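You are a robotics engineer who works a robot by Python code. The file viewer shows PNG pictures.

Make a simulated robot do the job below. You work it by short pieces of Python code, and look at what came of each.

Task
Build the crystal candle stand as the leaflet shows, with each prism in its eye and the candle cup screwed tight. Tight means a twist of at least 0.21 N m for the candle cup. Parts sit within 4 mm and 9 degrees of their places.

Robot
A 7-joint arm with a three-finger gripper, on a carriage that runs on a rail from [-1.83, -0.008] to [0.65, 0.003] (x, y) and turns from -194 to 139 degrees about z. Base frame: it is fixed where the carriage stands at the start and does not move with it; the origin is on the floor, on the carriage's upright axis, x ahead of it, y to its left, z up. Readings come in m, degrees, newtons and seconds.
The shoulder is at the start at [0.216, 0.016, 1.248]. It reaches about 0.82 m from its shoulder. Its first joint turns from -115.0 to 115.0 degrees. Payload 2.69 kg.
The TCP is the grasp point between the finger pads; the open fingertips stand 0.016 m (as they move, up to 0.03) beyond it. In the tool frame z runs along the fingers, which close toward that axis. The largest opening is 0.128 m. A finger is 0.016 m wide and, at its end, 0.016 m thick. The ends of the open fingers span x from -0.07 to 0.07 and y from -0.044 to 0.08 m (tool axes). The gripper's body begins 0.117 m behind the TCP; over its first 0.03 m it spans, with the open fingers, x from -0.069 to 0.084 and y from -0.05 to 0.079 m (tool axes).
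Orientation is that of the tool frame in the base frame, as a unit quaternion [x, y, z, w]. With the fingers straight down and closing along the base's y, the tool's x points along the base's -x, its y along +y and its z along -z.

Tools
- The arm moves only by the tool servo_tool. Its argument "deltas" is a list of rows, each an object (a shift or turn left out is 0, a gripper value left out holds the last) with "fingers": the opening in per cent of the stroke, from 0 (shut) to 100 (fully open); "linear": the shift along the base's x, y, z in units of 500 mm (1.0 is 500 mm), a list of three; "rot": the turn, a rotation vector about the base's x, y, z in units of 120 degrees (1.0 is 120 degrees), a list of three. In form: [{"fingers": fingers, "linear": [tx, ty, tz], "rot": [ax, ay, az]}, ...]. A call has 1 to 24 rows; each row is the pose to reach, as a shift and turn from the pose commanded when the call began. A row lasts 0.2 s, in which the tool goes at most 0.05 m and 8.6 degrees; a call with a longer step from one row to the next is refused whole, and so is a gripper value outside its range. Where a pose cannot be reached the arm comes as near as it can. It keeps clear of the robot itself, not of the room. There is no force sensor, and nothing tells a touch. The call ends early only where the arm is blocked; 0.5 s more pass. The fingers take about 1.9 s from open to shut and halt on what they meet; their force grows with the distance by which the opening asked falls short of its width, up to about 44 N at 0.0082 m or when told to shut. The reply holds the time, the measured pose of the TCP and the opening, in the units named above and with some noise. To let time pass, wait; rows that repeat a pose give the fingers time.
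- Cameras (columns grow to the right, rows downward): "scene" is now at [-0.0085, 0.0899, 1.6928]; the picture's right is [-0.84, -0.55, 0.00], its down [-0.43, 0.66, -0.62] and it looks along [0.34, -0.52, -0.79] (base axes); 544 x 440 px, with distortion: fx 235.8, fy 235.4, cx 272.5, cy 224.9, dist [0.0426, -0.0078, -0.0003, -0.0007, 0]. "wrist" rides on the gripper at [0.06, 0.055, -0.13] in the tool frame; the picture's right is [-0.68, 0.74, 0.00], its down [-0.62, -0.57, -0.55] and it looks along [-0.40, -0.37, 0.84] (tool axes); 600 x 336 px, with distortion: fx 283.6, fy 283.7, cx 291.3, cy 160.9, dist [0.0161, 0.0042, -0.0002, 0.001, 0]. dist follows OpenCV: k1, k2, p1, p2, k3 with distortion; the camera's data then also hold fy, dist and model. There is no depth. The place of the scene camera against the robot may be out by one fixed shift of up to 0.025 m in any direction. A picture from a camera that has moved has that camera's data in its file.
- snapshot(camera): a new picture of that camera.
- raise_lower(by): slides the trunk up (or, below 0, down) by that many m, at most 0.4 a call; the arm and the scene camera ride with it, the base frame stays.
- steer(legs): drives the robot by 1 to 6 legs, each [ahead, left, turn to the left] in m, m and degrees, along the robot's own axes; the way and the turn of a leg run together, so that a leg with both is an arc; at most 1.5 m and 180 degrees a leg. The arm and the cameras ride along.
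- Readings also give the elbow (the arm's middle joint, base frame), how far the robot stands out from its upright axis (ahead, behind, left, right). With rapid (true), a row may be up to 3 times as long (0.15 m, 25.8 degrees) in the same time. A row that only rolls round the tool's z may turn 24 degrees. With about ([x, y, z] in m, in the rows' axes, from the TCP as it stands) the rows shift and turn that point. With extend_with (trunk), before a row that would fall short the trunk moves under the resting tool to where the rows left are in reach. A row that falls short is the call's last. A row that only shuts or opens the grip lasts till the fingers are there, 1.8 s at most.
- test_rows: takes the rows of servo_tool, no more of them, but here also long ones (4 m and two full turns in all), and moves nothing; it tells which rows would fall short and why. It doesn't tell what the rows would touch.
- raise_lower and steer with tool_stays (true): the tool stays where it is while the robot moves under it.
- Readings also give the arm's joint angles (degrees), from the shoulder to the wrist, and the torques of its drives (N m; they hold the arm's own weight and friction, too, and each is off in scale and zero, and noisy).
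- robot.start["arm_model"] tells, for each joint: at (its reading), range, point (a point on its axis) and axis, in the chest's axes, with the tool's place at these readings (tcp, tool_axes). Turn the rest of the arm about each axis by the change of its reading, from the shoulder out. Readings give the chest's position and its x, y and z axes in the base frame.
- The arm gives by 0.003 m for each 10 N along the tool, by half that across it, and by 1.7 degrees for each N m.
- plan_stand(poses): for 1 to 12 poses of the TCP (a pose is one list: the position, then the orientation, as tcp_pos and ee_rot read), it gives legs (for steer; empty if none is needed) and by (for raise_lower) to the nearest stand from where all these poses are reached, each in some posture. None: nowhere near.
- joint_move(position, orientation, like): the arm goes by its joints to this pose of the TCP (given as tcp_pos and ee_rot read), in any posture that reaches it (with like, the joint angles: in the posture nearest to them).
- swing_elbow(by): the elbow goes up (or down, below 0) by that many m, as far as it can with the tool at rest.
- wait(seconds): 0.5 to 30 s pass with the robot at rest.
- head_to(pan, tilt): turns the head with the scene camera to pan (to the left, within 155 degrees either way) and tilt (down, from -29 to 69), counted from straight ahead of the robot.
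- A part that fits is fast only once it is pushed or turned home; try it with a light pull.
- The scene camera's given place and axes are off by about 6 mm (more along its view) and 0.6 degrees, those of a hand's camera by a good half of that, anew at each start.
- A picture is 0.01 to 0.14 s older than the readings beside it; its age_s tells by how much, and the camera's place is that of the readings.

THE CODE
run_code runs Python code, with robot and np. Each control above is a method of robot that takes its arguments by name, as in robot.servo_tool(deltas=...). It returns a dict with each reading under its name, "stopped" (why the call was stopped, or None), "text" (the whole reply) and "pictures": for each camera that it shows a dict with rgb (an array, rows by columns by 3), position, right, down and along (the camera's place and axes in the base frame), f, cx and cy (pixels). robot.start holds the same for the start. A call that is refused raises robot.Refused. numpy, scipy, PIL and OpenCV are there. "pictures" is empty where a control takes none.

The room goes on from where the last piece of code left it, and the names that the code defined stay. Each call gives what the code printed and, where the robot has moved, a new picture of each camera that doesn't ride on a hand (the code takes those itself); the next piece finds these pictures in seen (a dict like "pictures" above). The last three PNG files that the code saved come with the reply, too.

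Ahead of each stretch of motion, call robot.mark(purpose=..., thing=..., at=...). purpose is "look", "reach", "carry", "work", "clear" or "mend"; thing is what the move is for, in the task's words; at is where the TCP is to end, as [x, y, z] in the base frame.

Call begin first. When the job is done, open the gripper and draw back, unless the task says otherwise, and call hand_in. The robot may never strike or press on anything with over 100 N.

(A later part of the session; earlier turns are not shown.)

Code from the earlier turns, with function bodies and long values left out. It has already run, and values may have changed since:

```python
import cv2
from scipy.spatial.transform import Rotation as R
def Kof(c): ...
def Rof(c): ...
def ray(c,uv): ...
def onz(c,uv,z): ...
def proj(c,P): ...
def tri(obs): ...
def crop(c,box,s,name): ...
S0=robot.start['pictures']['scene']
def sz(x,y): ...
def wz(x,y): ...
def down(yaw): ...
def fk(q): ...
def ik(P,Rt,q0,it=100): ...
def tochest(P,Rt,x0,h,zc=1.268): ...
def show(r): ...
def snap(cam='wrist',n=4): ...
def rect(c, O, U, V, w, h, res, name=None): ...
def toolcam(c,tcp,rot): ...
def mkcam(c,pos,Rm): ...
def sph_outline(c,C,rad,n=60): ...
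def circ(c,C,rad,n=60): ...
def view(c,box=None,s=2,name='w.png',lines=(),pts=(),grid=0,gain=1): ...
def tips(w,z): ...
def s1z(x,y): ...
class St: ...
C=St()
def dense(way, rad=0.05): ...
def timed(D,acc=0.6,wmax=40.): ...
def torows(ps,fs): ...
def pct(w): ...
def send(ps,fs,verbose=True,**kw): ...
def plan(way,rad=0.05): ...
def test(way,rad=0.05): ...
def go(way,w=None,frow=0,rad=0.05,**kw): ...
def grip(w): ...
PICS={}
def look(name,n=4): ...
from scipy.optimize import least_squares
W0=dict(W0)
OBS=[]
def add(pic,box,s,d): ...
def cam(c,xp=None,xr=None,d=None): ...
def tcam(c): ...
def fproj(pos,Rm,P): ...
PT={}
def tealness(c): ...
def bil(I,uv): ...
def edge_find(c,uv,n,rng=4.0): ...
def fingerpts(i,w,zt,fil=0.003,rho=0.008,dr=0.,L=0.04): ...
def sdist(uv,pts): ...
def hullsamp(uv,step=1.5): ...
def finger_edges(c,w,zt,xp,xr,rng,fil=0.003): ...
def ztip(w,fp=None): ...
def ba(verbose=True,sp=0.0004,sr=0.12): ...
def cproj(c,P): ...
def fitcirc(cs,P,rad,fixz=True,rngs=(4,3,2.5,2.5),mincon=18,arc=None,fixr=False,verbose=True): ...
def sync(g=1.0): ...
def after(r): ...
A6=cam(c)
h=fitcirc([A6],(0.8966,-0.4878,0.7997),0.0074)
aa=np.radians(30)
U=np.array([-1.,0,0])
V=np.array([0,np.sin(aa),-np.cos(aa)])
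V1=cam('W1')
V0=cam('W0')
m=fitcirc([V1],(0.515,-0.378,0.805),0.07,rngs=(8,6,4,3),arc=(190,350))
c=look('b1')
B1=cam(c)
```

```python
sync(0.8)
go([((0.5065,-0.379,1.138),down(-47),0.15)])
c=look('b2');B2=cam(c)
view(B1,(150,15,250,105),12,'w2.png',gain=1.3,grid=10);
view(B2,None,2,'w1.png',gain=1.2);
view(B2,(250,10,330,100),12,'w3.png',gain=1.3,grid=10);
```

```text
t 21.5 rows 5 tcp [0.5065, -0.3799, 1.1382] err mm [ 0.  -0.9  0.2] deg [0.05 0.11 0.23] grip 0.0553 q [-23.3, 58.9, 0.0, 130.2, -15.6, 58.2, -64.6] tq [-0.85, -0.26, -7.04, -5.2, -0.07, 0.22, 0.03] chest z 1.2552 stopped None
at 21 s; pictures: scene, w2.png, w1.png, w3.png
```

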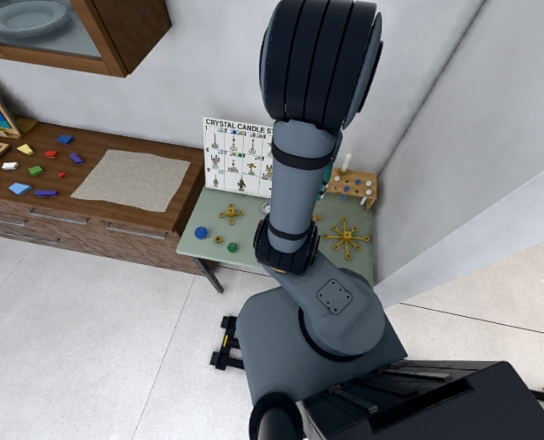

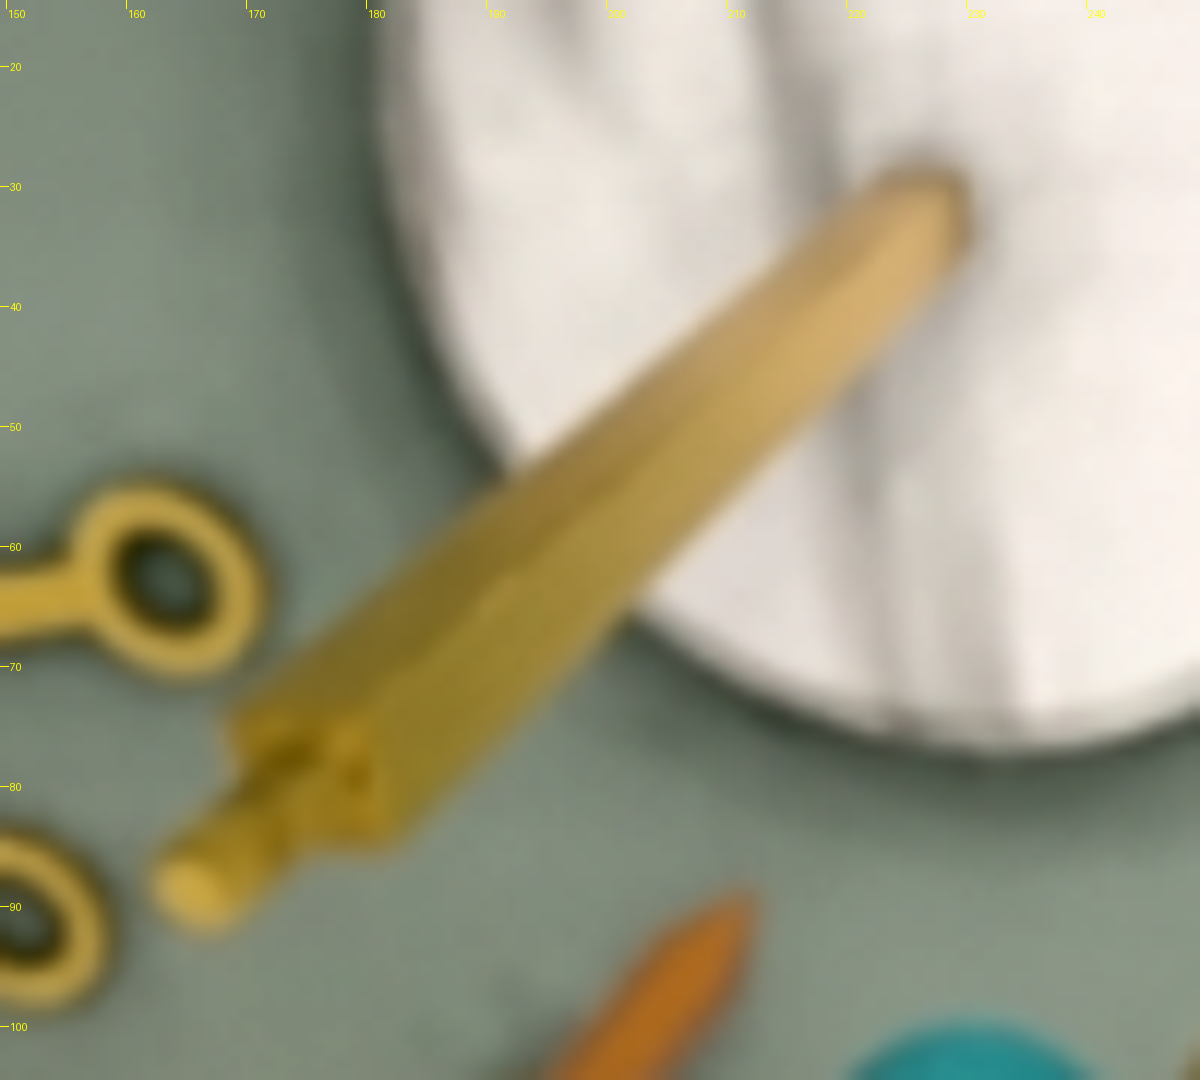

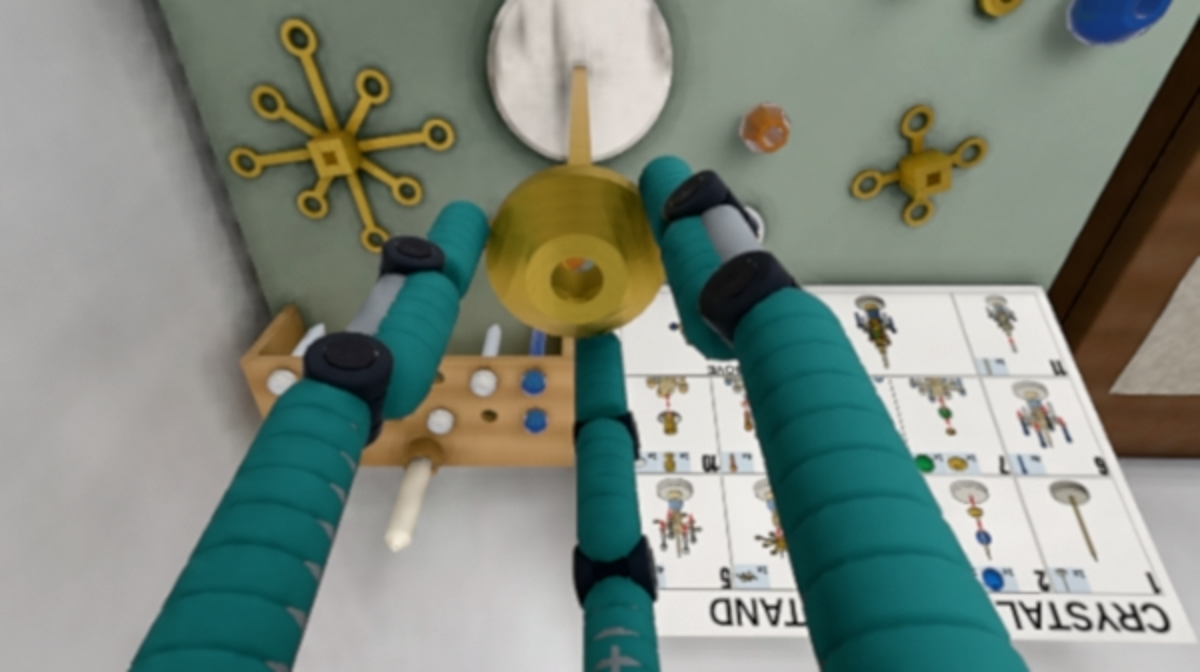

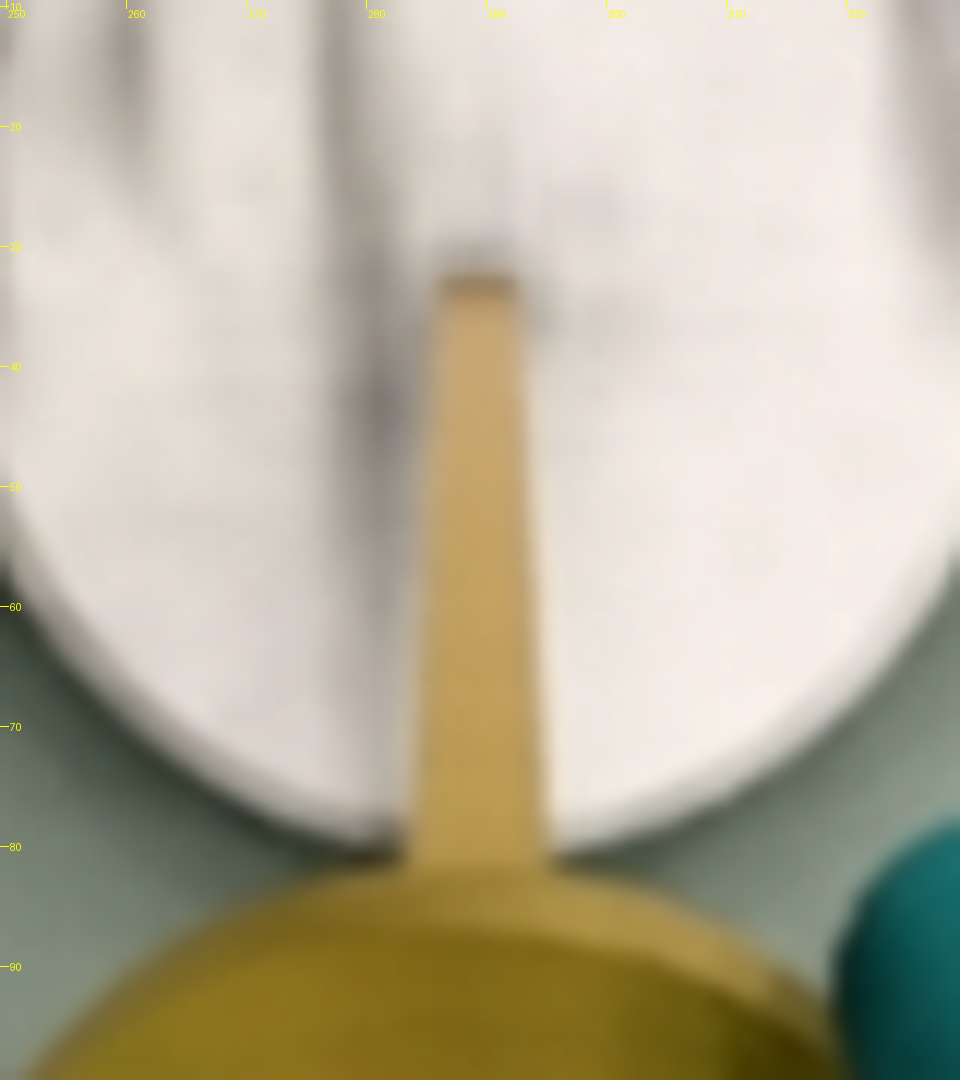

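```python
def eyeobs(pic,name,P,rad=0.0135,rngs=(3,2.5,2,2)):
    c=cam(pic);x=fitcirc([c],P,rad,rngs=rngs,verbose=False)
    uv=cproj(c,x[:3]);return uv,x
def patch(c,P,U,V,half,res):
    g=np.arange(-half,half+1e-9,res);gx,gy=np.meshgrid(g,g)
    uv=cproj(c,P+gx[...,None]*U+gy[...,None]*V)
    return bil(c['rgbf'],uv),uv
def track(ref,new,P,U,V,half=0.012,res=0.0004,search=0.005):
    a,_=patch(cam(ref),P,U,V,half,res);b,uv=patch(cam(new),P,U,V,half+search,res)
    if uv.min()<0 or uv[...,0].max()>599 or uv[...,1].max()>335: return None,0
    a=cv2.GaussianBlur(a.astype(np.float32),(0,0),1.5);b=cv2.GaussianBlur(b.astype(np.float32),(0,0),1.5)
    m=cv2.matchTemplate(b,a,cv2.TM_CCOEFF_NORMED);j,i=np.unravel_index(m.argmax(),m.shape)
    if min(i,j)<1 or i>=m.shape[1]-1 or j>=m.shape[0]-1: return None,0
    di=0.5*(m[j,i-1]-m[j,i+1])/(m[j,i-1]-2*m[j,i]+m[j,i+1]);dj=0.5*(m[j-1,i]-m[j+1,i])/(m[j-1,i]-2*m[j,i]+m[j+1,i])
    o=(m.shape[0]-1)/2
    return cproj(cam(new),P+(i+di-o)*res*U+(j+dj-o)*res*V),m.max()
LU=np.array([-1.,0,0]);LV=np.array([0,np.sin(aa),-np.cos(aa)]);EX=np.array([1.,0,0]);EY=np.array([0,1.,0])
def autoadd(pic,items,thr=0.88):
    got=[]
    for name,ref,U,V,half in items:
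        if any(o[0]==pic and o[1]==name for o in OBS): continue
        ro=[o for o in OBS if o[0]==ref and o[1]==name]
        P=PT[name]
        uv,sc=track(ref,pic,P,U,V,half)
        if uv is not None and sc>thr:
            if ro: uv=uv+(ro[0][2]-cproj(cam(ref),P))*0
            OBS.append((pic,name,uv));got.append((name,round(float(sc),2),(uv-cproj(cam(pic),P)).round(1).tolist()))
    print(pic,got)
ITEMS=[(n,'a1',LU,LV,0.012) for n in ('g7','gi','b2','r7','G21','G31','G01','G02','G22','BL','G13')]+[(n,'a1',EX,EY,0.014) for n in ('e4N','e4S','e4E','e4W')]
for p in ('b1','b2','a3','a4','a5'): autoadd(p,ITEMS)
# big star's eyes
e8={'b2':[(297,37),(372,86),(437,134),(406,190),(375,238),(312,203),(245,160),(267,101)],'b1':[(177,29),(256,78),(326,125),(302,183),(276,231),(209,195),(137,153),(154,94)]}
for i in range(8):
    P=onz(cam('b1'),wz(*e8['b1'][i]),0.786)
    uv,x=eyeobs('b1',None,P,0.0135);OBS.append(('b1','e8%d'%i,uv));PT['e8%d'%i]=x[:3]
    print(i,x.round(4))
for p in ('b2','W1'): autoadd(p,[('e8%d'%i,'b1',EX,EY,0.014) for i in range(8)])
nn=ba()
for i in range(8): print(PT['e8%d'%i])
```

```text
b1 [('G31', 0.98, [0.3, -0.2]), ('G01', 0.95, [-0.0, -0.5]), ('G02', 0.98, [0.2, -0.2]), ('BL', 0.95, [-0.5, -0.4]), ('G13', 0.99, [0.5, -0.2]), ('e4E', 0.89, [0.4, 0.1])]
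b2 [('g7', 0.99, [0.5, -0.9]), ('b2', 0.99, [0.7, -1.1]), ('r7', 0.98, [0.8, -0.9]), ('G01', 0.97, [0.8, -1.5]), ('G02', 0.98, [0.9, -1.1]), ('G22', 0.96, [-0.7, -0.7]), ('BL', 0.89, [-0.2, -1.3]), ('G13', 0.99, [0.9, -0.9])]
a3 [('BL', 0.97, [-0.9, 0.1]), ('G13', 0.99, [0.7, -0.7])]
a4 [('G13', 0.99, [0.8, -0.2]), ('e4S', 0.95, [0.0, -0.5])]
a5 [('G13', 0.99, [2.1, -0.6])]
0 [ 0.2926 -0.3607  0.786   0.0126]
1 [ 0.3418 -0.3943  0.786   0.0126]
2 [ 0.3888 -0.4312  0.786   0.0127]
3 [ 0.3549 -0.4804  0.786   0.0128]
4 [ 0.3188 -0.5267  0.786   0.0123]
5 [ 0.2709 -0.4916  0.786   0.0112]
6 [ 0.2224 -0.4566  0.786   0.0124]
7 [ 0.2558 -0.4077  0.786   0.0126]
b2 [('e80', 0.98, [-0.1, 0.1]), ('e81', 0.98, [0.1, -0.0]), ('e82', 0.97, [0.1, -0.0]), ('e83', 0.97, [0.2, -0.0]), ('e85', 0.98, [0.2, 0.1]), ('e86', 0.97, [0.2, 0.2]), ('e87', 0.95, [0.2, 0.1])]
W1 [('e82', 0.96, [-0.1, 0.8]), ('e83', 0.97, [0.0, 0.7]), ('e84', 0.96, [0.2, 0.7]), ('e85', 0.96, [0.1, 0.7])]
xp [ 0.0584  0.0554 -0.1315] sd mm [0.26 0.28 1.24] rot deg [-0.18 -0.26 -0.1 ] sd [0.08 0.08 0.04] fp [29.94 24.49 63.13  2.42  7.82  0.18] finger rms 0.26
W0 [0.05 0.07 0.02] [ 0.08 -0.03  0.03]
W1 [ 0.33  0.02 -0.18] [ 0.09 -0.05  0.08]
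a1 [ 0.01  0.1  -0.3 ] [ 0.02 -0.05 -0.07]
a2 [0.02 0.09 0.13] [-0.08 -0.01 -0.04]
a3 [0.12 0.11 0.03] [-0.    0.06  0.08]
a4 [ 0.06 -0.03 -0.04] [ 0.   -0.01  0.01]
a5 [-0.39 -0.21  0.21] [-0.03  0.02 -0.04]
b1 [-0.12  0.   -0.  ] [-0.02 -0.    0.03]
b2 [-0.11 -0.16  0.11] [-0.07 -0.03 -0.13]
rms px 0.18 [('W0', 'G22', array([ 0.9, -0.3]))]
[ 0.2927 -0.3609  0.7861]
[ 0.3423 -0.3943  0.7869]
[ 0.389  -0.4314  0.7865]
[ 0.355  -0.4807  0.786 ]
[ 0.3185 -0.5272  0.7853]
[ 0.2709 -0.492   0.7857]
[ 0.2232 -0.4565  0.7869]
[ 0.2568 -0.4076  0.7873]
at 21 s; pictures: none, as the robot has not moved
```

```python
B1,B2=cam('b1'),cam('b2')
def sq(x,z):
    an=x[3]+np.radians([45,135,225,315]);z=np.atleast_1d(z)
    return np.concatenate([np.c_[x[0]+x[2]/np.sqrt(2)*np.cos(an),x[1]+x[2]/np.sqrt(2)*np.sin(an),[zz]*4] for zz in z])
def fitrod(views,x0,prior=None):
    x=np.array(x0,float)
    for rng in (3,2.5,2.2):
        E=[]
        for c,z0,z1 in views:
            zs=np.linspace(z0,z1,30);d=np.array([x[0],x[1],0])-c['position'];side=np.array([-d[1],d[0],0])
            k=sq(x,0);o=np.arctan2((k-c['position'])[:,:2]@side[:2],(k-c['position'])[:,:2]@d[:2])
            for j in (o.argmin(),o.argmax()):
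                P=np.c_[[k[j,0]]*30,[k[j,1]]*30,zs];uv=cproj(c,P);tg=cproj(c,P+[0,0,0.001])-uv;n=np.c_[tg[:,1],-tg[:,0]];n/=np.linalg.norm(n,axis=1,keepdims=True)
                n*=np.sign(((uv-cproj(c,np.c_[[x[0]]*30,[x[1]]*30,zs]))*n).sum(1))[:,None]
                e,con,ci,co=edge_find(c,uv,n,rng);ok=con>25;E.append((c,j,zs[ok],e[ok],n[ok]))
        def f(y):
            k=sq(y,0)
            o=[((cproj(c,np.c_[[k[j,0]]*len(zs),[k[j,1]]*len(zs),zs])-e)*n).sum(1) for c,j,zs,e,n in E]
            return np.r_[np.concatenate(o),(y[3]-x0[3])*2]
        s=least_squares(f,x,x_scale=[.001,.001,.001,.05],loss='soft_l1',f_scale=0.2);x=s.x
    print('rod',x[:2],'side',round(x[2]*1e3,2),'yaw',np.degrees(x[3]).round(1),'rms',np.sqrt(np.mean(s.fun**2)).round(2),len(s.fun))
    return x
ROD=fitrod([(B1,0.83,1.03),(B2,0.83,1.0)],[0.5068,-0.379,0.01,0.0])
m=fitcirc([B1,B2],(0.507,-0.379,0.805),0.069,fixz=False,arc=(200,340))
def zonaxis(c,uv,xy):
    zz=np.linspace(0.76,1.3,5401);e=cproj(c,np.c_[[xy[0]]*len(zz),[xy[1]]*len(zz),zz])-uv;k=np.argmin((e**2).sum(1));return round(zz[k],4),e[k].round(2)
print('stud top',zonaxis(B1,(150+190/12-.5,15+893/12-.5),ROD))
print('shoulder',zonaxis(B1,(150+225/12-.5,15+720/12-.5),sq(ROD,0)[1]),zonaxis(B1,(150+400/12-.5,15+848/12-.5),sq(ROD,0)[3]))
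print('foot',zonaxis(B2,(250+478/12-.5,10+275/12-.5),(ROD[0],ROD[1]+0.005)))
view(B1,(150,15,250,105),12,'w2.png',gain=1.3,lines=[cproj(B1,sq(ROD,z)[[0,1,2,3,0]]) for z in (0.81,1.048)]+[cproj(B1,sq(ROD,[0.81,1.048])[[j,j+4]]) for j in range(4)]+[circ(B1,[ROD[0],ROD[1],1.068],0.003)]);
h=fitcirc([tcam('b2')],(0,0,0.0123),0.0075);h=fitcirc([tcam('a6')],(0,0,0.0123),0.0075)
```

```text
rod [ 0.5078 -0.377 ] side 9.59 yaw 7.3 rms 0.12 121
circle [ 0.5078 -0.3781  0.8043] dia mm 138.0 rms 0.2 n 95
stud top (np.float64(1.0707), array([0.19, 0.19]))
shoulder (np.float64(1.0472), array([-0.12, -0.14])) (np.float64(1.0488), array([0.02, 0.02]))
foot (np.float64(0.8175), array([0.48, 0.  ]))
circle [-0.0001  0.0004  0.0123] dia mm 15.1 rms 0.17 n 72
circle [-0.0001  0.0003  0.0123] dia mm 15.1 rms 0.13 n 72
at 21 s; pictures: w2.png
```

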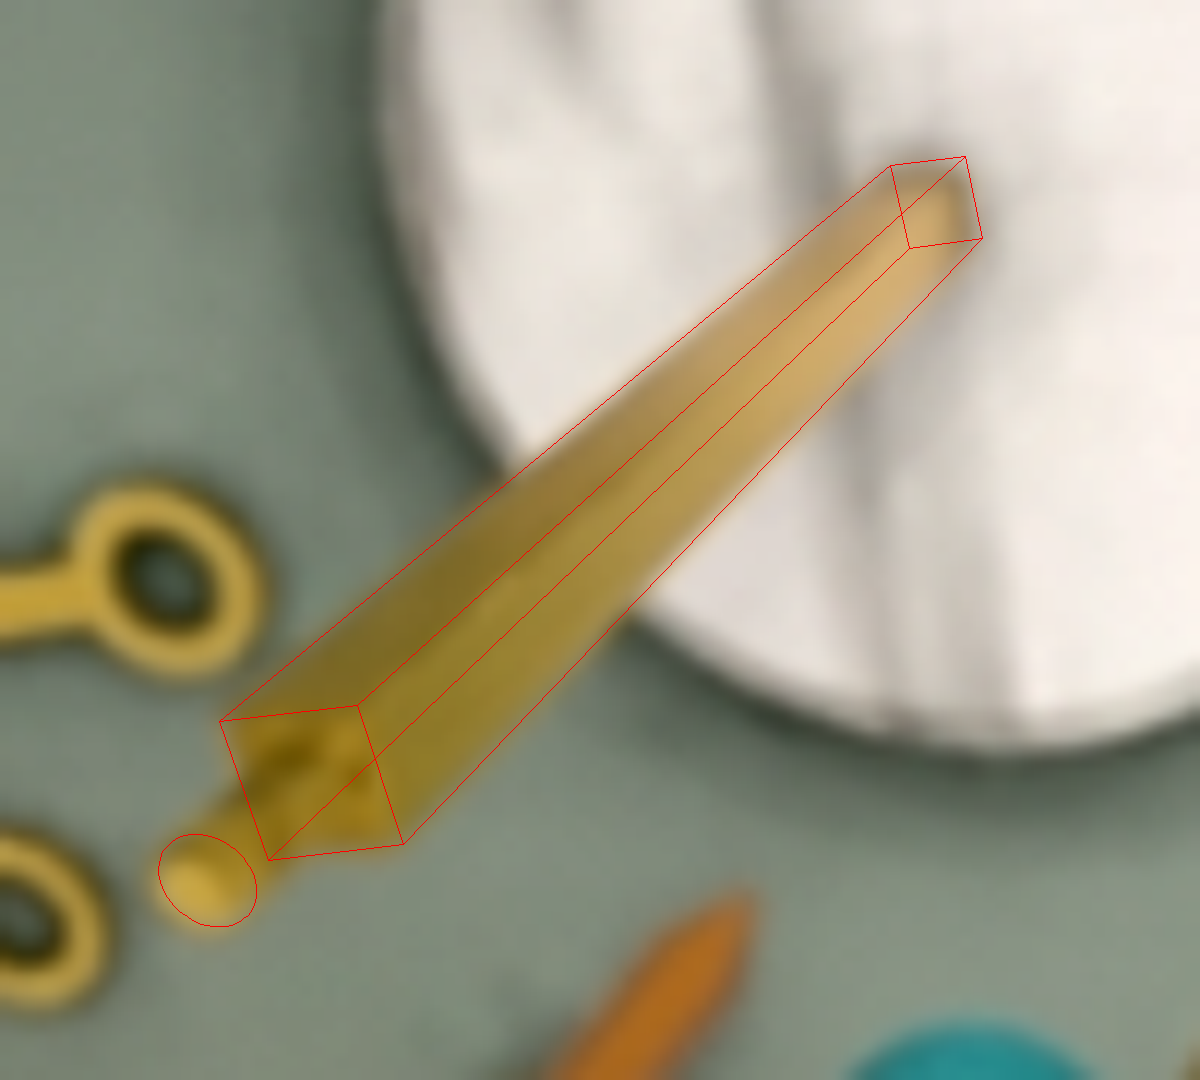

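```python
RX=np.array([0.5078,-0.3774,0])
sync(0.7)
off=down(-47).apply([-0.0001,0.00035,0])
go([(RX-off+[0,0,1.112],down(-47),0.06),(RX-off+[0,0,1.0825],down(-47),0.03)],rad=0.008)
c=look('b3');B3=cam(c)
view(B3,(240,90,340,190),10,'w1.png',gain=1.4,lines=[circ(B3,RX+[0,0,1.0705],0.003),circ(tcam(c),[-0.0001,0.00035,0.0123],0.0075)]);
```

```text
t 23.4 rows 8 tcp [0.5076, -0.3777, 1.0841] err mm [ 0.1 -0.1  1.6] deg [-0.06  0.15  0.12] grip 0.0553 q [-27.5, 64.3, 9.1, 135.2, -10.9, 41.4, -60.9] tq [0.06, 0.12, -8.91, -3.98, -0.02, 0.18, 0.02] chest z 1.256 stopped None
at 23 s; pictures: scene, w1.png
```

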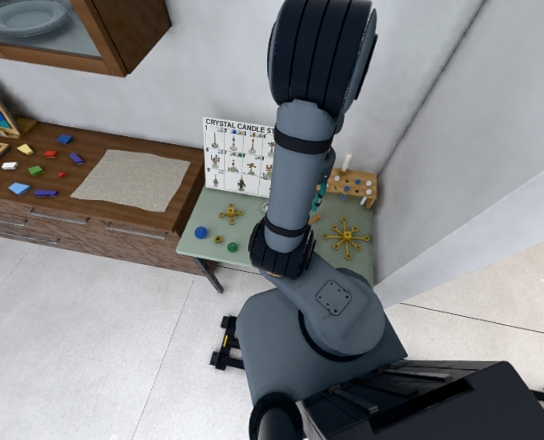

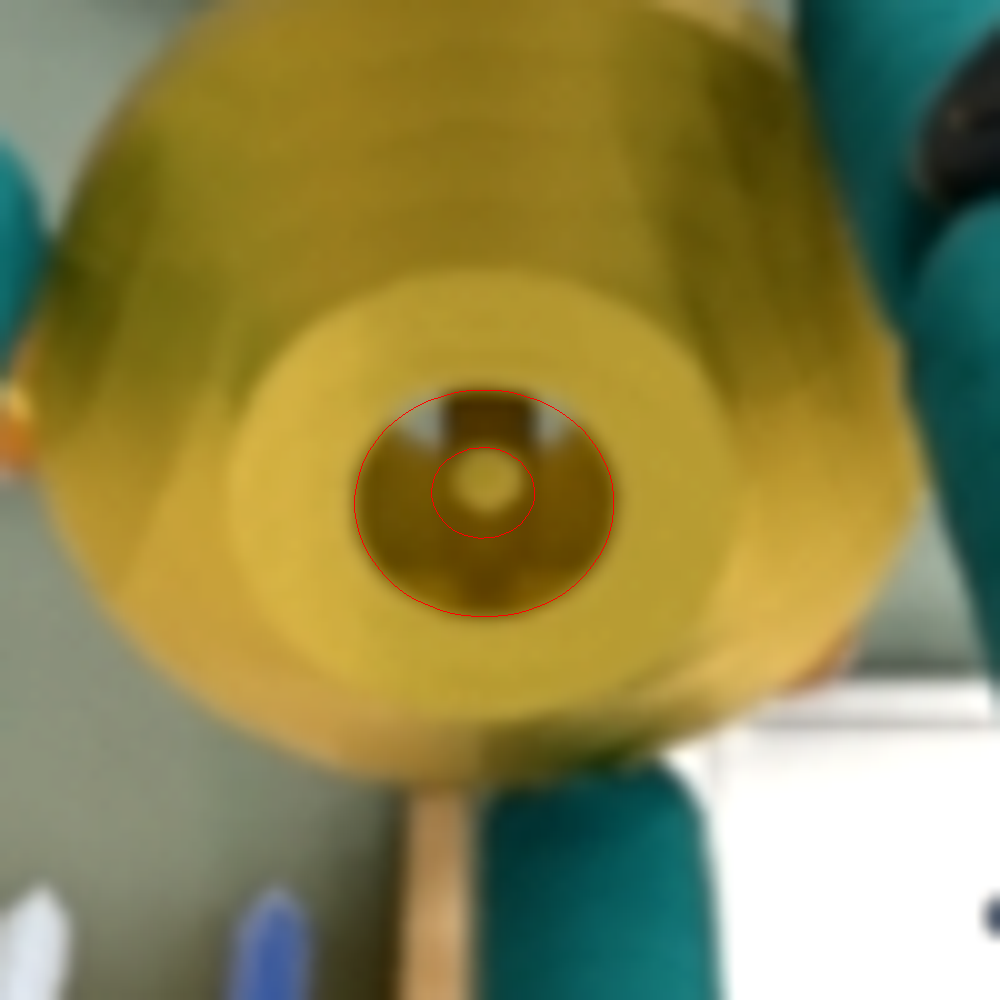

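```python
T,e=tri([(B1,(150+188/12-.5,15+890/12-.5)),(B3,(240+487/10-.5,90+483/10-.5))]);print(T,e)
RX=np.array([0.5079,-0.3772,0])
C.p[2]+=0.001
go([(RX-off+[0,0,1.060],down(-47),0.02)])
c=look('b4');B4=cam(c)
print(fitcirc([tcam(c)],(0,0,0.0123),0.0075))
view(B4,(240,90,340,190),10,'w1.png',gain=1.4,lines=[circ(B4,RX+[0,0,T[2]],0.003),circ(tcam(c),[-0.0001,0.00035,0.0123],0.0075)]);
```

```text
[ 0.508  -0.3763  1.0715] [array([ 0.1, -0.2]), array([-0.1,  0.2])]
t 25.2 rows 7 tcp [0.5073, -0.3776, 1.06] err mm [-0.3 -0.2  0. ] deg [-0.06  0.15  0.12] grip 0.0553 q [-28.2, 65.1, 13.4, 137.3, -8.9, 33.9, -59.0] tq [-0.67, 0.43, -9.18, -3.72, 0.09, -0.02, 0.05] chest z 1.256 stopped None
circle [-0.0002  0.0002  0.0123] dia mm 15.6 rms 0.19 n 61
[-0.0002  0.0002  0.0123  0.0078]
at 25 s; pictures: scene, w1.png
```

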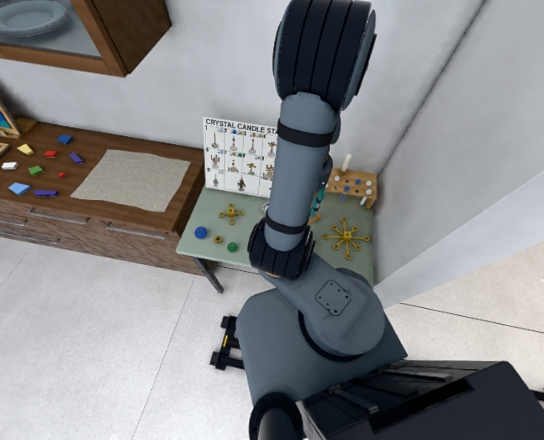

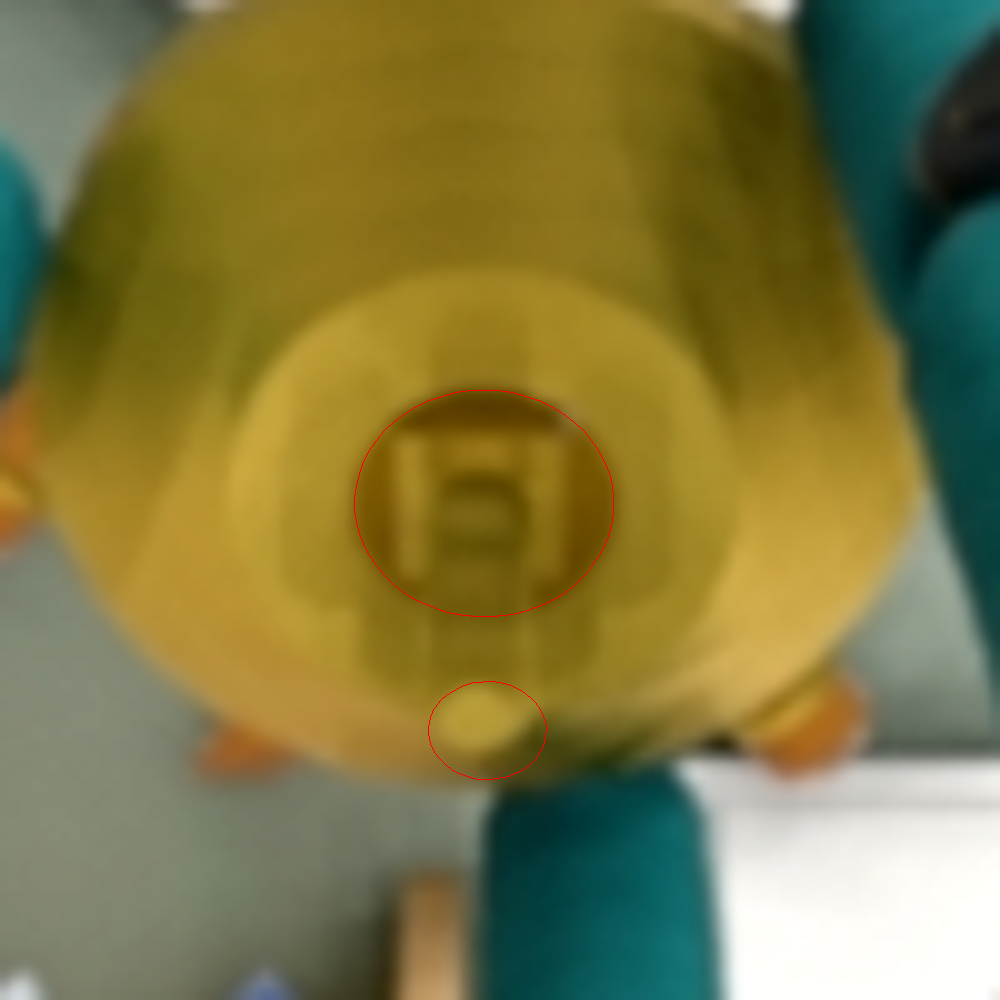

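```python
def chest():
    r=C.last;return np.array(r['chest position']),np.array(r['chest axes']).T
cp_,cR=chest();print(cR)
def simq(ps,q0=None,base=None):
    cp_,cR=base or chest2();q=np.radians(C.last['joint angles']) if q0 is None else np.radians(q0);out=[]
    for p,r in ps:
        q,ok=ik(cR.T@(p-cp_),cR.T@r.as_matrix(),q);out.append((np.degrees(q).round(),ok))
    return out
def chest2():
    r=C.last;return np.array(r['chest position']),R.from_euler('z',r['robot x, y, heading'][2],degrees=True).as_matrix()
cp_,cR=chest2();p,Rm,_,_=fk(np.radians(C.last['joint angles']));print(cR@p+cp_,C.last['tcp_pos'])
for o in simq([(RX+[0,0,z],down(-47)) for z in (1.04,1.02,1.0,0.98,0.966,0.94,0.9)]): print(o)
_=test([(RX-off+[0,0,0.967],down(-47),0.05)])
```

```text
[[ 0.4944  0.8692  0.0001]
 [-0.8692  0.4944 -0.0001]
 [-0.0001  0.      1.    ]]
[ 0.5063 -0.3781  1.0611] [0.5073, -0.3776, 1.06]
(array([-29.,  66.,  18., 139.,  -7.,  28., -57.]), True)
(array([-30.,  67.,  22., 139.,  -5.,  22., -56.]), True)
(array([-30.,  68.,  26., 140.,  -4.,  16., -55.]), True)
(array([-31.,  68.,  31., 139.,  -3.,  11., -54.]), True)
(array([-32.,  69.,  34., 139.,  -2.,   8., -53.]), True)
(array([-32.,  70.,  40., 138.,  -1.,   2., -52.]), True)
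(array([-33.,  71.,  50., 135.,   1.,  -5., -50.]), True)
10 every row is in reach
at 25 s; pictures: scene
```

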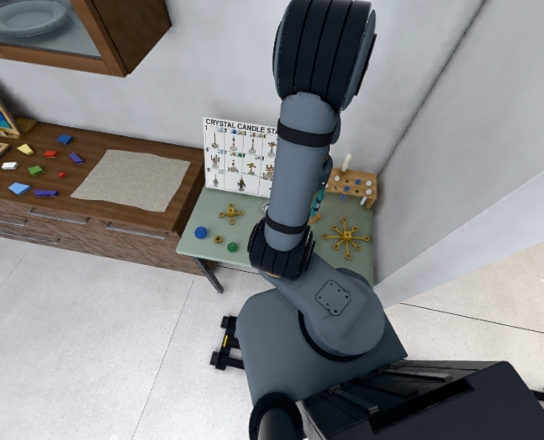

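```python
RX=np.array([0.5079,-0.3769,0])
go([(RX-off+[0,0,0.968],down(-47),0.04)])
c=look('b5');B5=cam(c)
view(B5,None,2,'w1.png',gain=1.3,lines=[circ(B5,RX+[0,0,1.0715],0.003),circ(B5,RX+[0,0,0.8043],0.069),cproj(B5,sq([RX[0],RX[1],0.01,0],1.048)[[0,1,2,3,0]])]);
```

```text
t 28.2 rows 13 tcp [0.5069, -0.377, 0.969] err mm [-0.7  0.1  1. ] deg [0.05 0.11 0.12] grip 0.0553 q [-35.9, 74.3, 34.3, 135.9, -3.3, 11.3, -54.4] tq [-0.57, 0.09, -11.81, -1.88, 0.0, 0.12, 0.01] chest z 1.2562 stopped None
at 28 s; pictures: scene, w1.png
```

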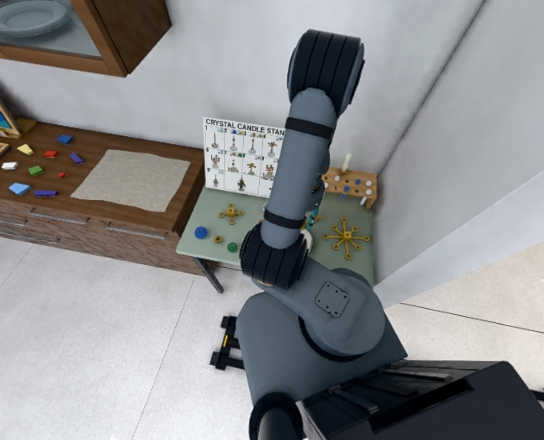

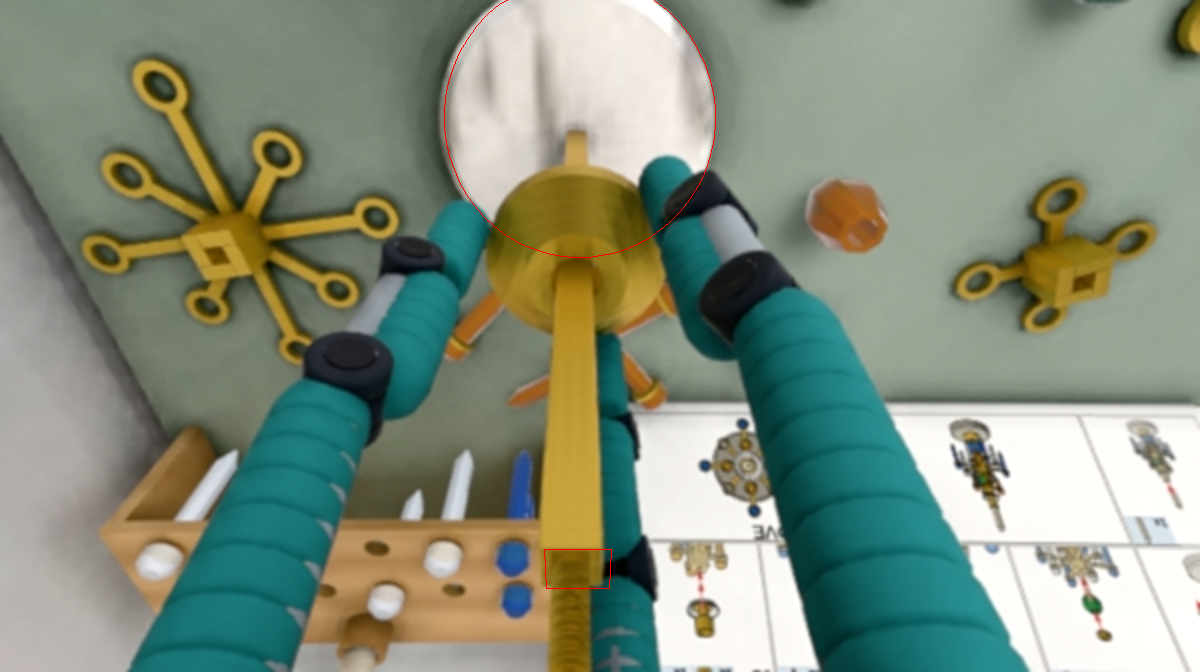

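```python
V0=cam('W0')
EST={n:onz(V0,wz(*uv),z) for n,uv,z in [('blue',(483,485),0.805),('green',(411,404),0.80),('ring1',(445,440),0.787),('ring2',(310,327),0.787),('amber',(276,418),0.805),('cup',(150,219),0.83)]}
print(EST)
def gotest(way,rad=0.05):
    ps=plan(way,rad)
    if len(ps)>24: ps=[ps[i] for i in np.linspace(0,len(ps)-1,24).round().astype(int)]
    r=robot.test_rows(deltas=torows(ps,[C.f]*len(ps)))
    if 'every row is in reach' not in r['text']: raise RuntimeError(r['text'])
def release_go(w,way,rad=0.05):
    gotest(way,rad);ps=[(C.p,C.r)]+plan(way,rad)
    return send(ps,[pct(w)]*len(ps))
robot.mark(purpose='clear',thing='brass disc',at=[RX[0],RX[1],1.115])
release_go(0.088,[(RX+[0,0,1.125],down(-47),0.12)])
c=look('b6');B6=cam(c)
view(B6,None,2,'w1.png',gain=1.2,lines=[circ(B6,RX+[0,0,1.0715],0.003),circ(B6,RX+[0,0,0.8043],0.069),cproj(B6,sq([RX[0],RX[1],0.01,0],1.048)[[0,1,2,3,0]])]);
view(B6,(240,0,340,130),9,'w2.png',gain=1.2,lines=[circ(B6,RX+[0,0,1.0715],0.003),cproj(B6,sq([RX[0],RX[1],0.01,0],1.048)[[0,1,2,3,0]])]);
```

```text
{'blue': array([ 0.8868, -0.3311,  0.805 ]), 'green': array([ 0.7453, -0.295 ,  0.8   ]), 'ring1': array([ 0.8141, -0.3224,  0.787 ]), 'ring2': array([ 0.6123, -0.2986,  0.787 ]), 'amber': array([ 0.6536, -0.4177,  0.805 ]), 'cup': array([ 0.4565, -0.2636,  0.83  ])}
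t 31.0 rows 9 tcp [0.5073, -0.375, 1.1251] err mm [-0.6  1.9  0.1] deg [-0.11  0.05  0.12] grip 0.0876 q [-29.0, 66.1, 3.2, 129.9, -14.6, 54.5, -65.1] tq [0.53, -0.19, -7.28, -4.73, -0.02, 0.17, -0.02] chest z 1.2561 stopped None
at 31 s; pictures: scene, w1.png, w2.png
```

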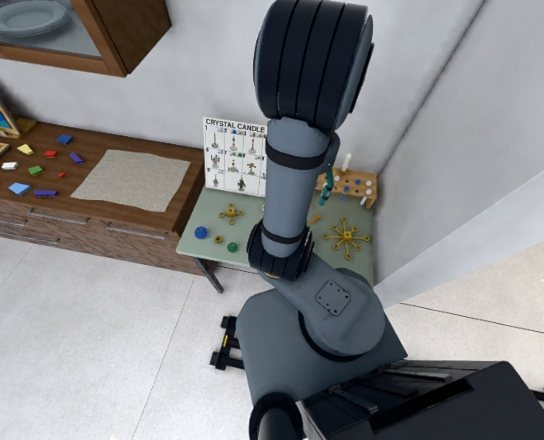

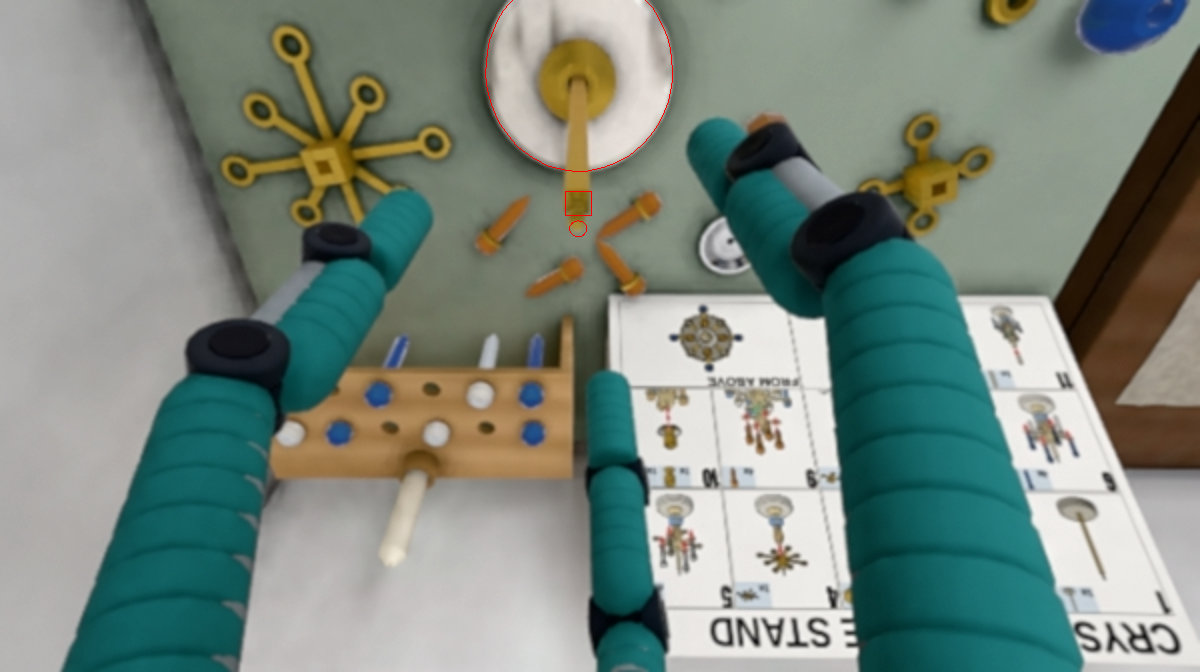

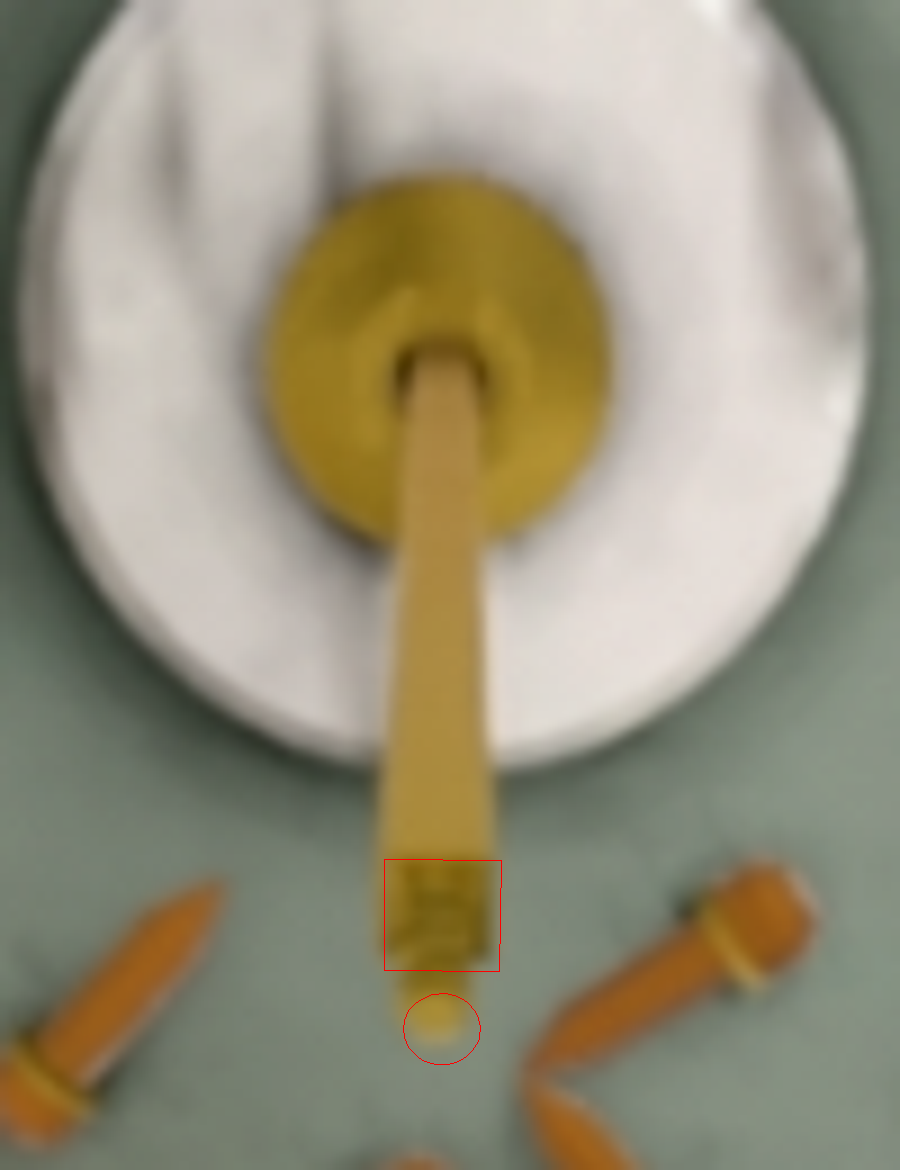

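```python
ITEMS=[(n,'a1',LU,LV,0.012) for n in ('g7','gi','b2','r7','G21','G31','G01','G02','BL','G13')]+[(n,'a1',EX,EY,0.014) for n in ('e4N','e4S','e4E','e4W')]+[('e8%d'%i,'b1',EX,EY,0.014) for i in range(8)]
def refine(pic,items=None,thr=0.9,verbose=True):
    c=PICS[pic];c['adj']=np.zeros(6);ob=[]
    for name,ref,U,V,half in (items or ITEMS):
        uv,sc=track(ref,pic,PT[name],U,V,half)
        if uv is not None and sc>thr: ob.append((name,uv))
    if len(ob)<2: print(pic,'no features');return cam(pic)
    P=np.array([PT[n] for n,_ in ob]);UV=np.array([u for _,u in ob])
    f=lambda d:np.r_[((cproj(cam(pic,d=d),P)-UV)/0.25).ravel(),d[:3]/0.0004,np.degrees(d[3:])/0.1]
    s=least_squares(f,np.zeros(6),x_scale=0.001,loss='soft_l1',f_scale=2);c['adj']=s.x;c['ob']=ob
    if verbose: print(pic,len(ob),'adj mm',(s.x[:3]*1e3).round(2),'deg',np.degrees(s.x[3:]).round(2),'rms',(np.sqrt(np.mean(s.fun[:-6]**2))*.25).round(2))
    return cam(pic)
B3,B4,B5,B6=[refine(k) for k in ('b3','b4','b5','b6')]
tipobs=[(B1,(150+188/12-.5,15+890/12-.5)),(B3,(240+487/10-.5,90+483/10-.5)),(B4,(240+480/10-.5,90+720/10-.5)),(B6,(240+435/9-.5,1017/9-.5))]
print(tri(tipobs))
for c,uv in tipobs: print(onz(c,uv,1.0712))
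print(fitrod([(B1,0.85,1.03),(B6,0.87,1.03),(B5,0.98,1.04)],[0.5078,-0.377,0.01,0.0]))
print('disc rim',fitcirc([B6],(0.5078,-0.377,0.822),0.028,arc=(20,160)))
robot.mark(purpose='reach',thing='blue bead',at=[0.887,-0.331,0.825])
sync(0.5)
way=[((0.62,-0.365,1.125),down(-54)),((0.885,-0.331,0.93),down(-75)),((0.887,-0.331,0.885),down(-75),0.12)]
gotest(way,0.06);go(way,rad=0.06)
c=look('c1');C1=refine('c1')
view(C1,None,2,'w1.png',gain=1.2,pts=[cproj(C1,EST['blue'])]);
```

```text
b3 14 adj mm [-0.16 -0.75 -0.84] deg [-0.06  0.05 -0.02] rms 0.14
b4 12 adj mm [ 0.12 -0.27 -0.75] deg [0.02 0.01 0.04] rms 0.14
b5 10 adj mm [ 0.65 -0.65 -0.58] deg [-0.05 -0.    0.  ] rms 0.11
b6 9 adj mm [-0.04 -0.63 -0.16] deg [-0.13  0.05  0.03] rms 0.11
(array([ 0.5076, -0.3767,  1.0708]), [array([-0. ,  0.1]), array([-0.5, -0.1]), array([-0.1,  0.1]), array([ 0.5, -0.1])])
[ 0.5078 -0.3765  1.0712]
[ 0.5079 -0.3766  1.0712]
[ 0.5076 -0.3765  1.0712]
[ 0.5073 -0.3766  1.0712]
rod [ 0.5083 -0.3765] side 9.78 yaw 12.5 rms 0.22 125
[ 0.5083 -0.3765  0.0098  0.2185]
circle [ 0.5067 -0.3766  0.822 ] dia mm 56.7 rms 0.12 n 50
disc rim [ 0.5067 -0.3766  0.822   0.0283]
t 34.3 rows 14 tcp [0.8879, -0.3309, 0.8865] err mm [0.9 0.1 1.5] deg [-0.18  0.14 -0.05] grip 0.0876 q [-57.6, 37.2, 64.2, 84.7, -9.6, 36.1, 26.1] tq [-0.74, 0.46, -17.02, -3.55, 0.09, -0.03, -0.04] chest z 1.2531 stopped None
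c1 no features
at 34 s; pictures: scene, w1.png
```

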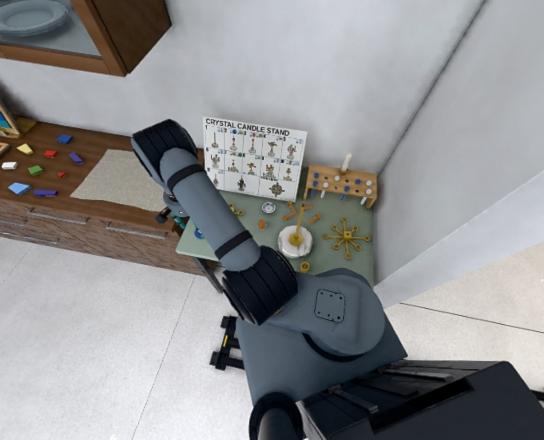

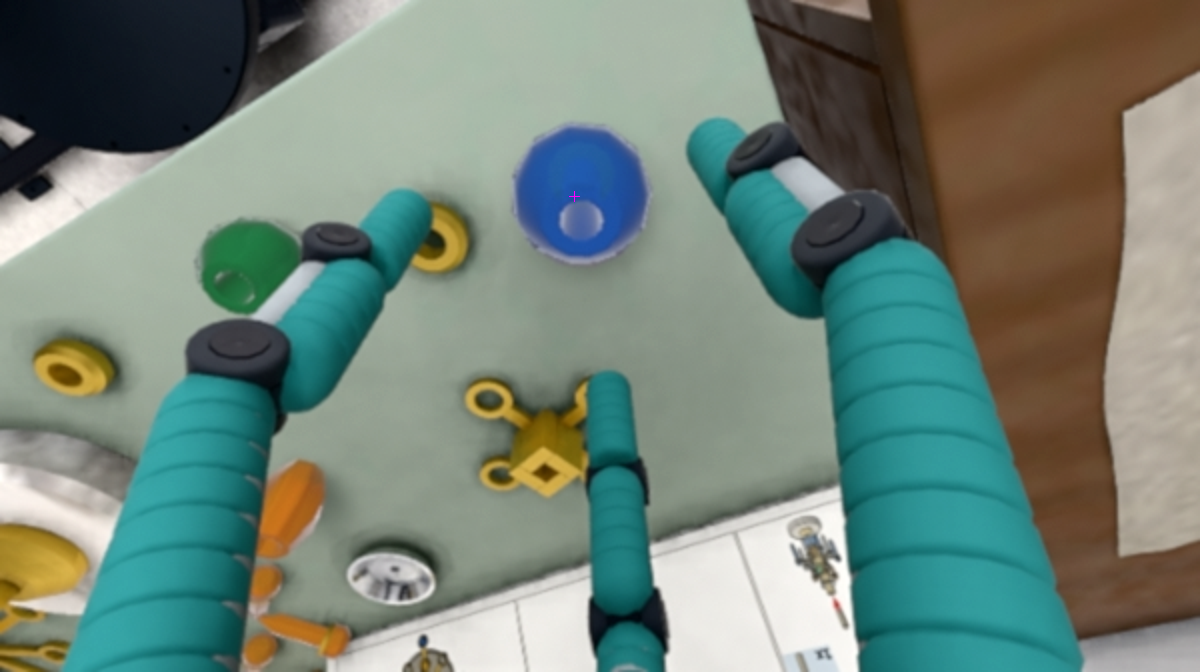

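```python
RX=np.array([0.5076,-0.3766,0])
def fitsph(cs,P,rad,fixz=True,rngs=(6,5,4,4),mincon=25,verbose=True):
    x=np.r_[P,rad].astype(float);free=[0,1]+([] if fixz else [2])+[3]
    for rng in rngs:
        E=[]
        for c in cs:
            uv=sph_outline(c,x[:3],x[3],73)[:-1];n=uv-uv.mean(0);n/=np.linalg.norm(n,axis=1,keepdims=True)
            e,con,ci,co=edge_find(c,uv,n,rng);tl=lambda x:(x[:,1]+x[:,2])/2-x[:,0]
            ok=(con>mincon)&(tl(co)<28)&(co.mean(1)>70)&(uv[:,1]>5)&(uv[:,0]>5)&(uv[:,0]<594);E.append((c,ray(c,e[ok])))
        def f(y):
            z=x.copy();z[free]=y;o=[]
            for c,d in E:
                v=z[:3]-c['position'];o.append((np.linalg.norm(np.cross(d,v),axis=1)-z[3])/np.linalg.norm(v)*283)
            return np.concatenate(o)
        s=least_squares(f,x[free],x_scale=0.001,loss='soft_l1',f_scale=0.5);x[free]=s.x
    if verbose: print('sphere',x[:3],'dia',round(x[3]*2e3,1),'rms',np.sqrt(np.mean(s.fun**2)).round(2),len(s.fun))
    return x
sB=fitsph([C1],(0.889,-0.331,0.806),0.028)
sB2=fitsph([C1,B6,cam('W0')],sB[:3],sB[3],fixz=False)
print('hole z',zonaxis(C1,wz(581,220),sB))
hB=fitcirc([C1],(sB[0],sB[1],0.831),0.008)
view(C1,(240,45,340,145),9,'w1.png',gain=1.2,lines=[sph_outline(C1,sB[:3],sB[3]),circ(C1,hB[:3],hB[3])]);
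```

```text
sphere [ 0.8897 -0.3308  0.806 ] dia 49.3 rms 0.51 72
Traceback (most recent call last):
  File "code35", line 20, in <module>
    sB2=fitsph([C1,B6,cam('W0')],sB[:3],sB[3],fixz=False)
  File "code35", line 9, in fitsph
    e,con,ci,co=edge_find(c,uv,n,rng);tl=lambda x:(x[:,1]+x[:,2])/2-x[:,0]
                ~~~~~~~~~^^^^^^^^^^^^
  File "code15", line 6, in edge_find
    prof=bil(c['rgbf'],uv[:,None,:]+s[None,:,None]*n[:,None,:])
             ~^^^^^^^^
KeyError: 'rgbf'
at 34 s; pictures: none, as the robot has not moved
```

```python
W0['rgbf']=W0['rgb'].astype(float)
sB2=fitsph([C1,B6,cam('W0')],sB[:3],sB[3],fixz=False)
print('hole z',zonaxis(C1,wz(581,220),sB))
hB=fitcirc([C1],(sB[0],sB[1],0.831),0.008)
view(C1,(240,45,340,145),9,'w1.png',gain=1.2,lines=[sph_outline(C1,sB2[:3],sB2[3]),circ(C1,hB[:3],hB[3])]);
```

```text
sphere [ 0.889  -0.3323  0.8022] dia 50.5 rms 0.5 179
hole z (np.float64(0.8321), array([-0.,  0.]))
circle [ 0.8897 -0.3308  0.831 ] dia mm 16.0 rms nan n 0
at 34 s; pictures: w1.png
```

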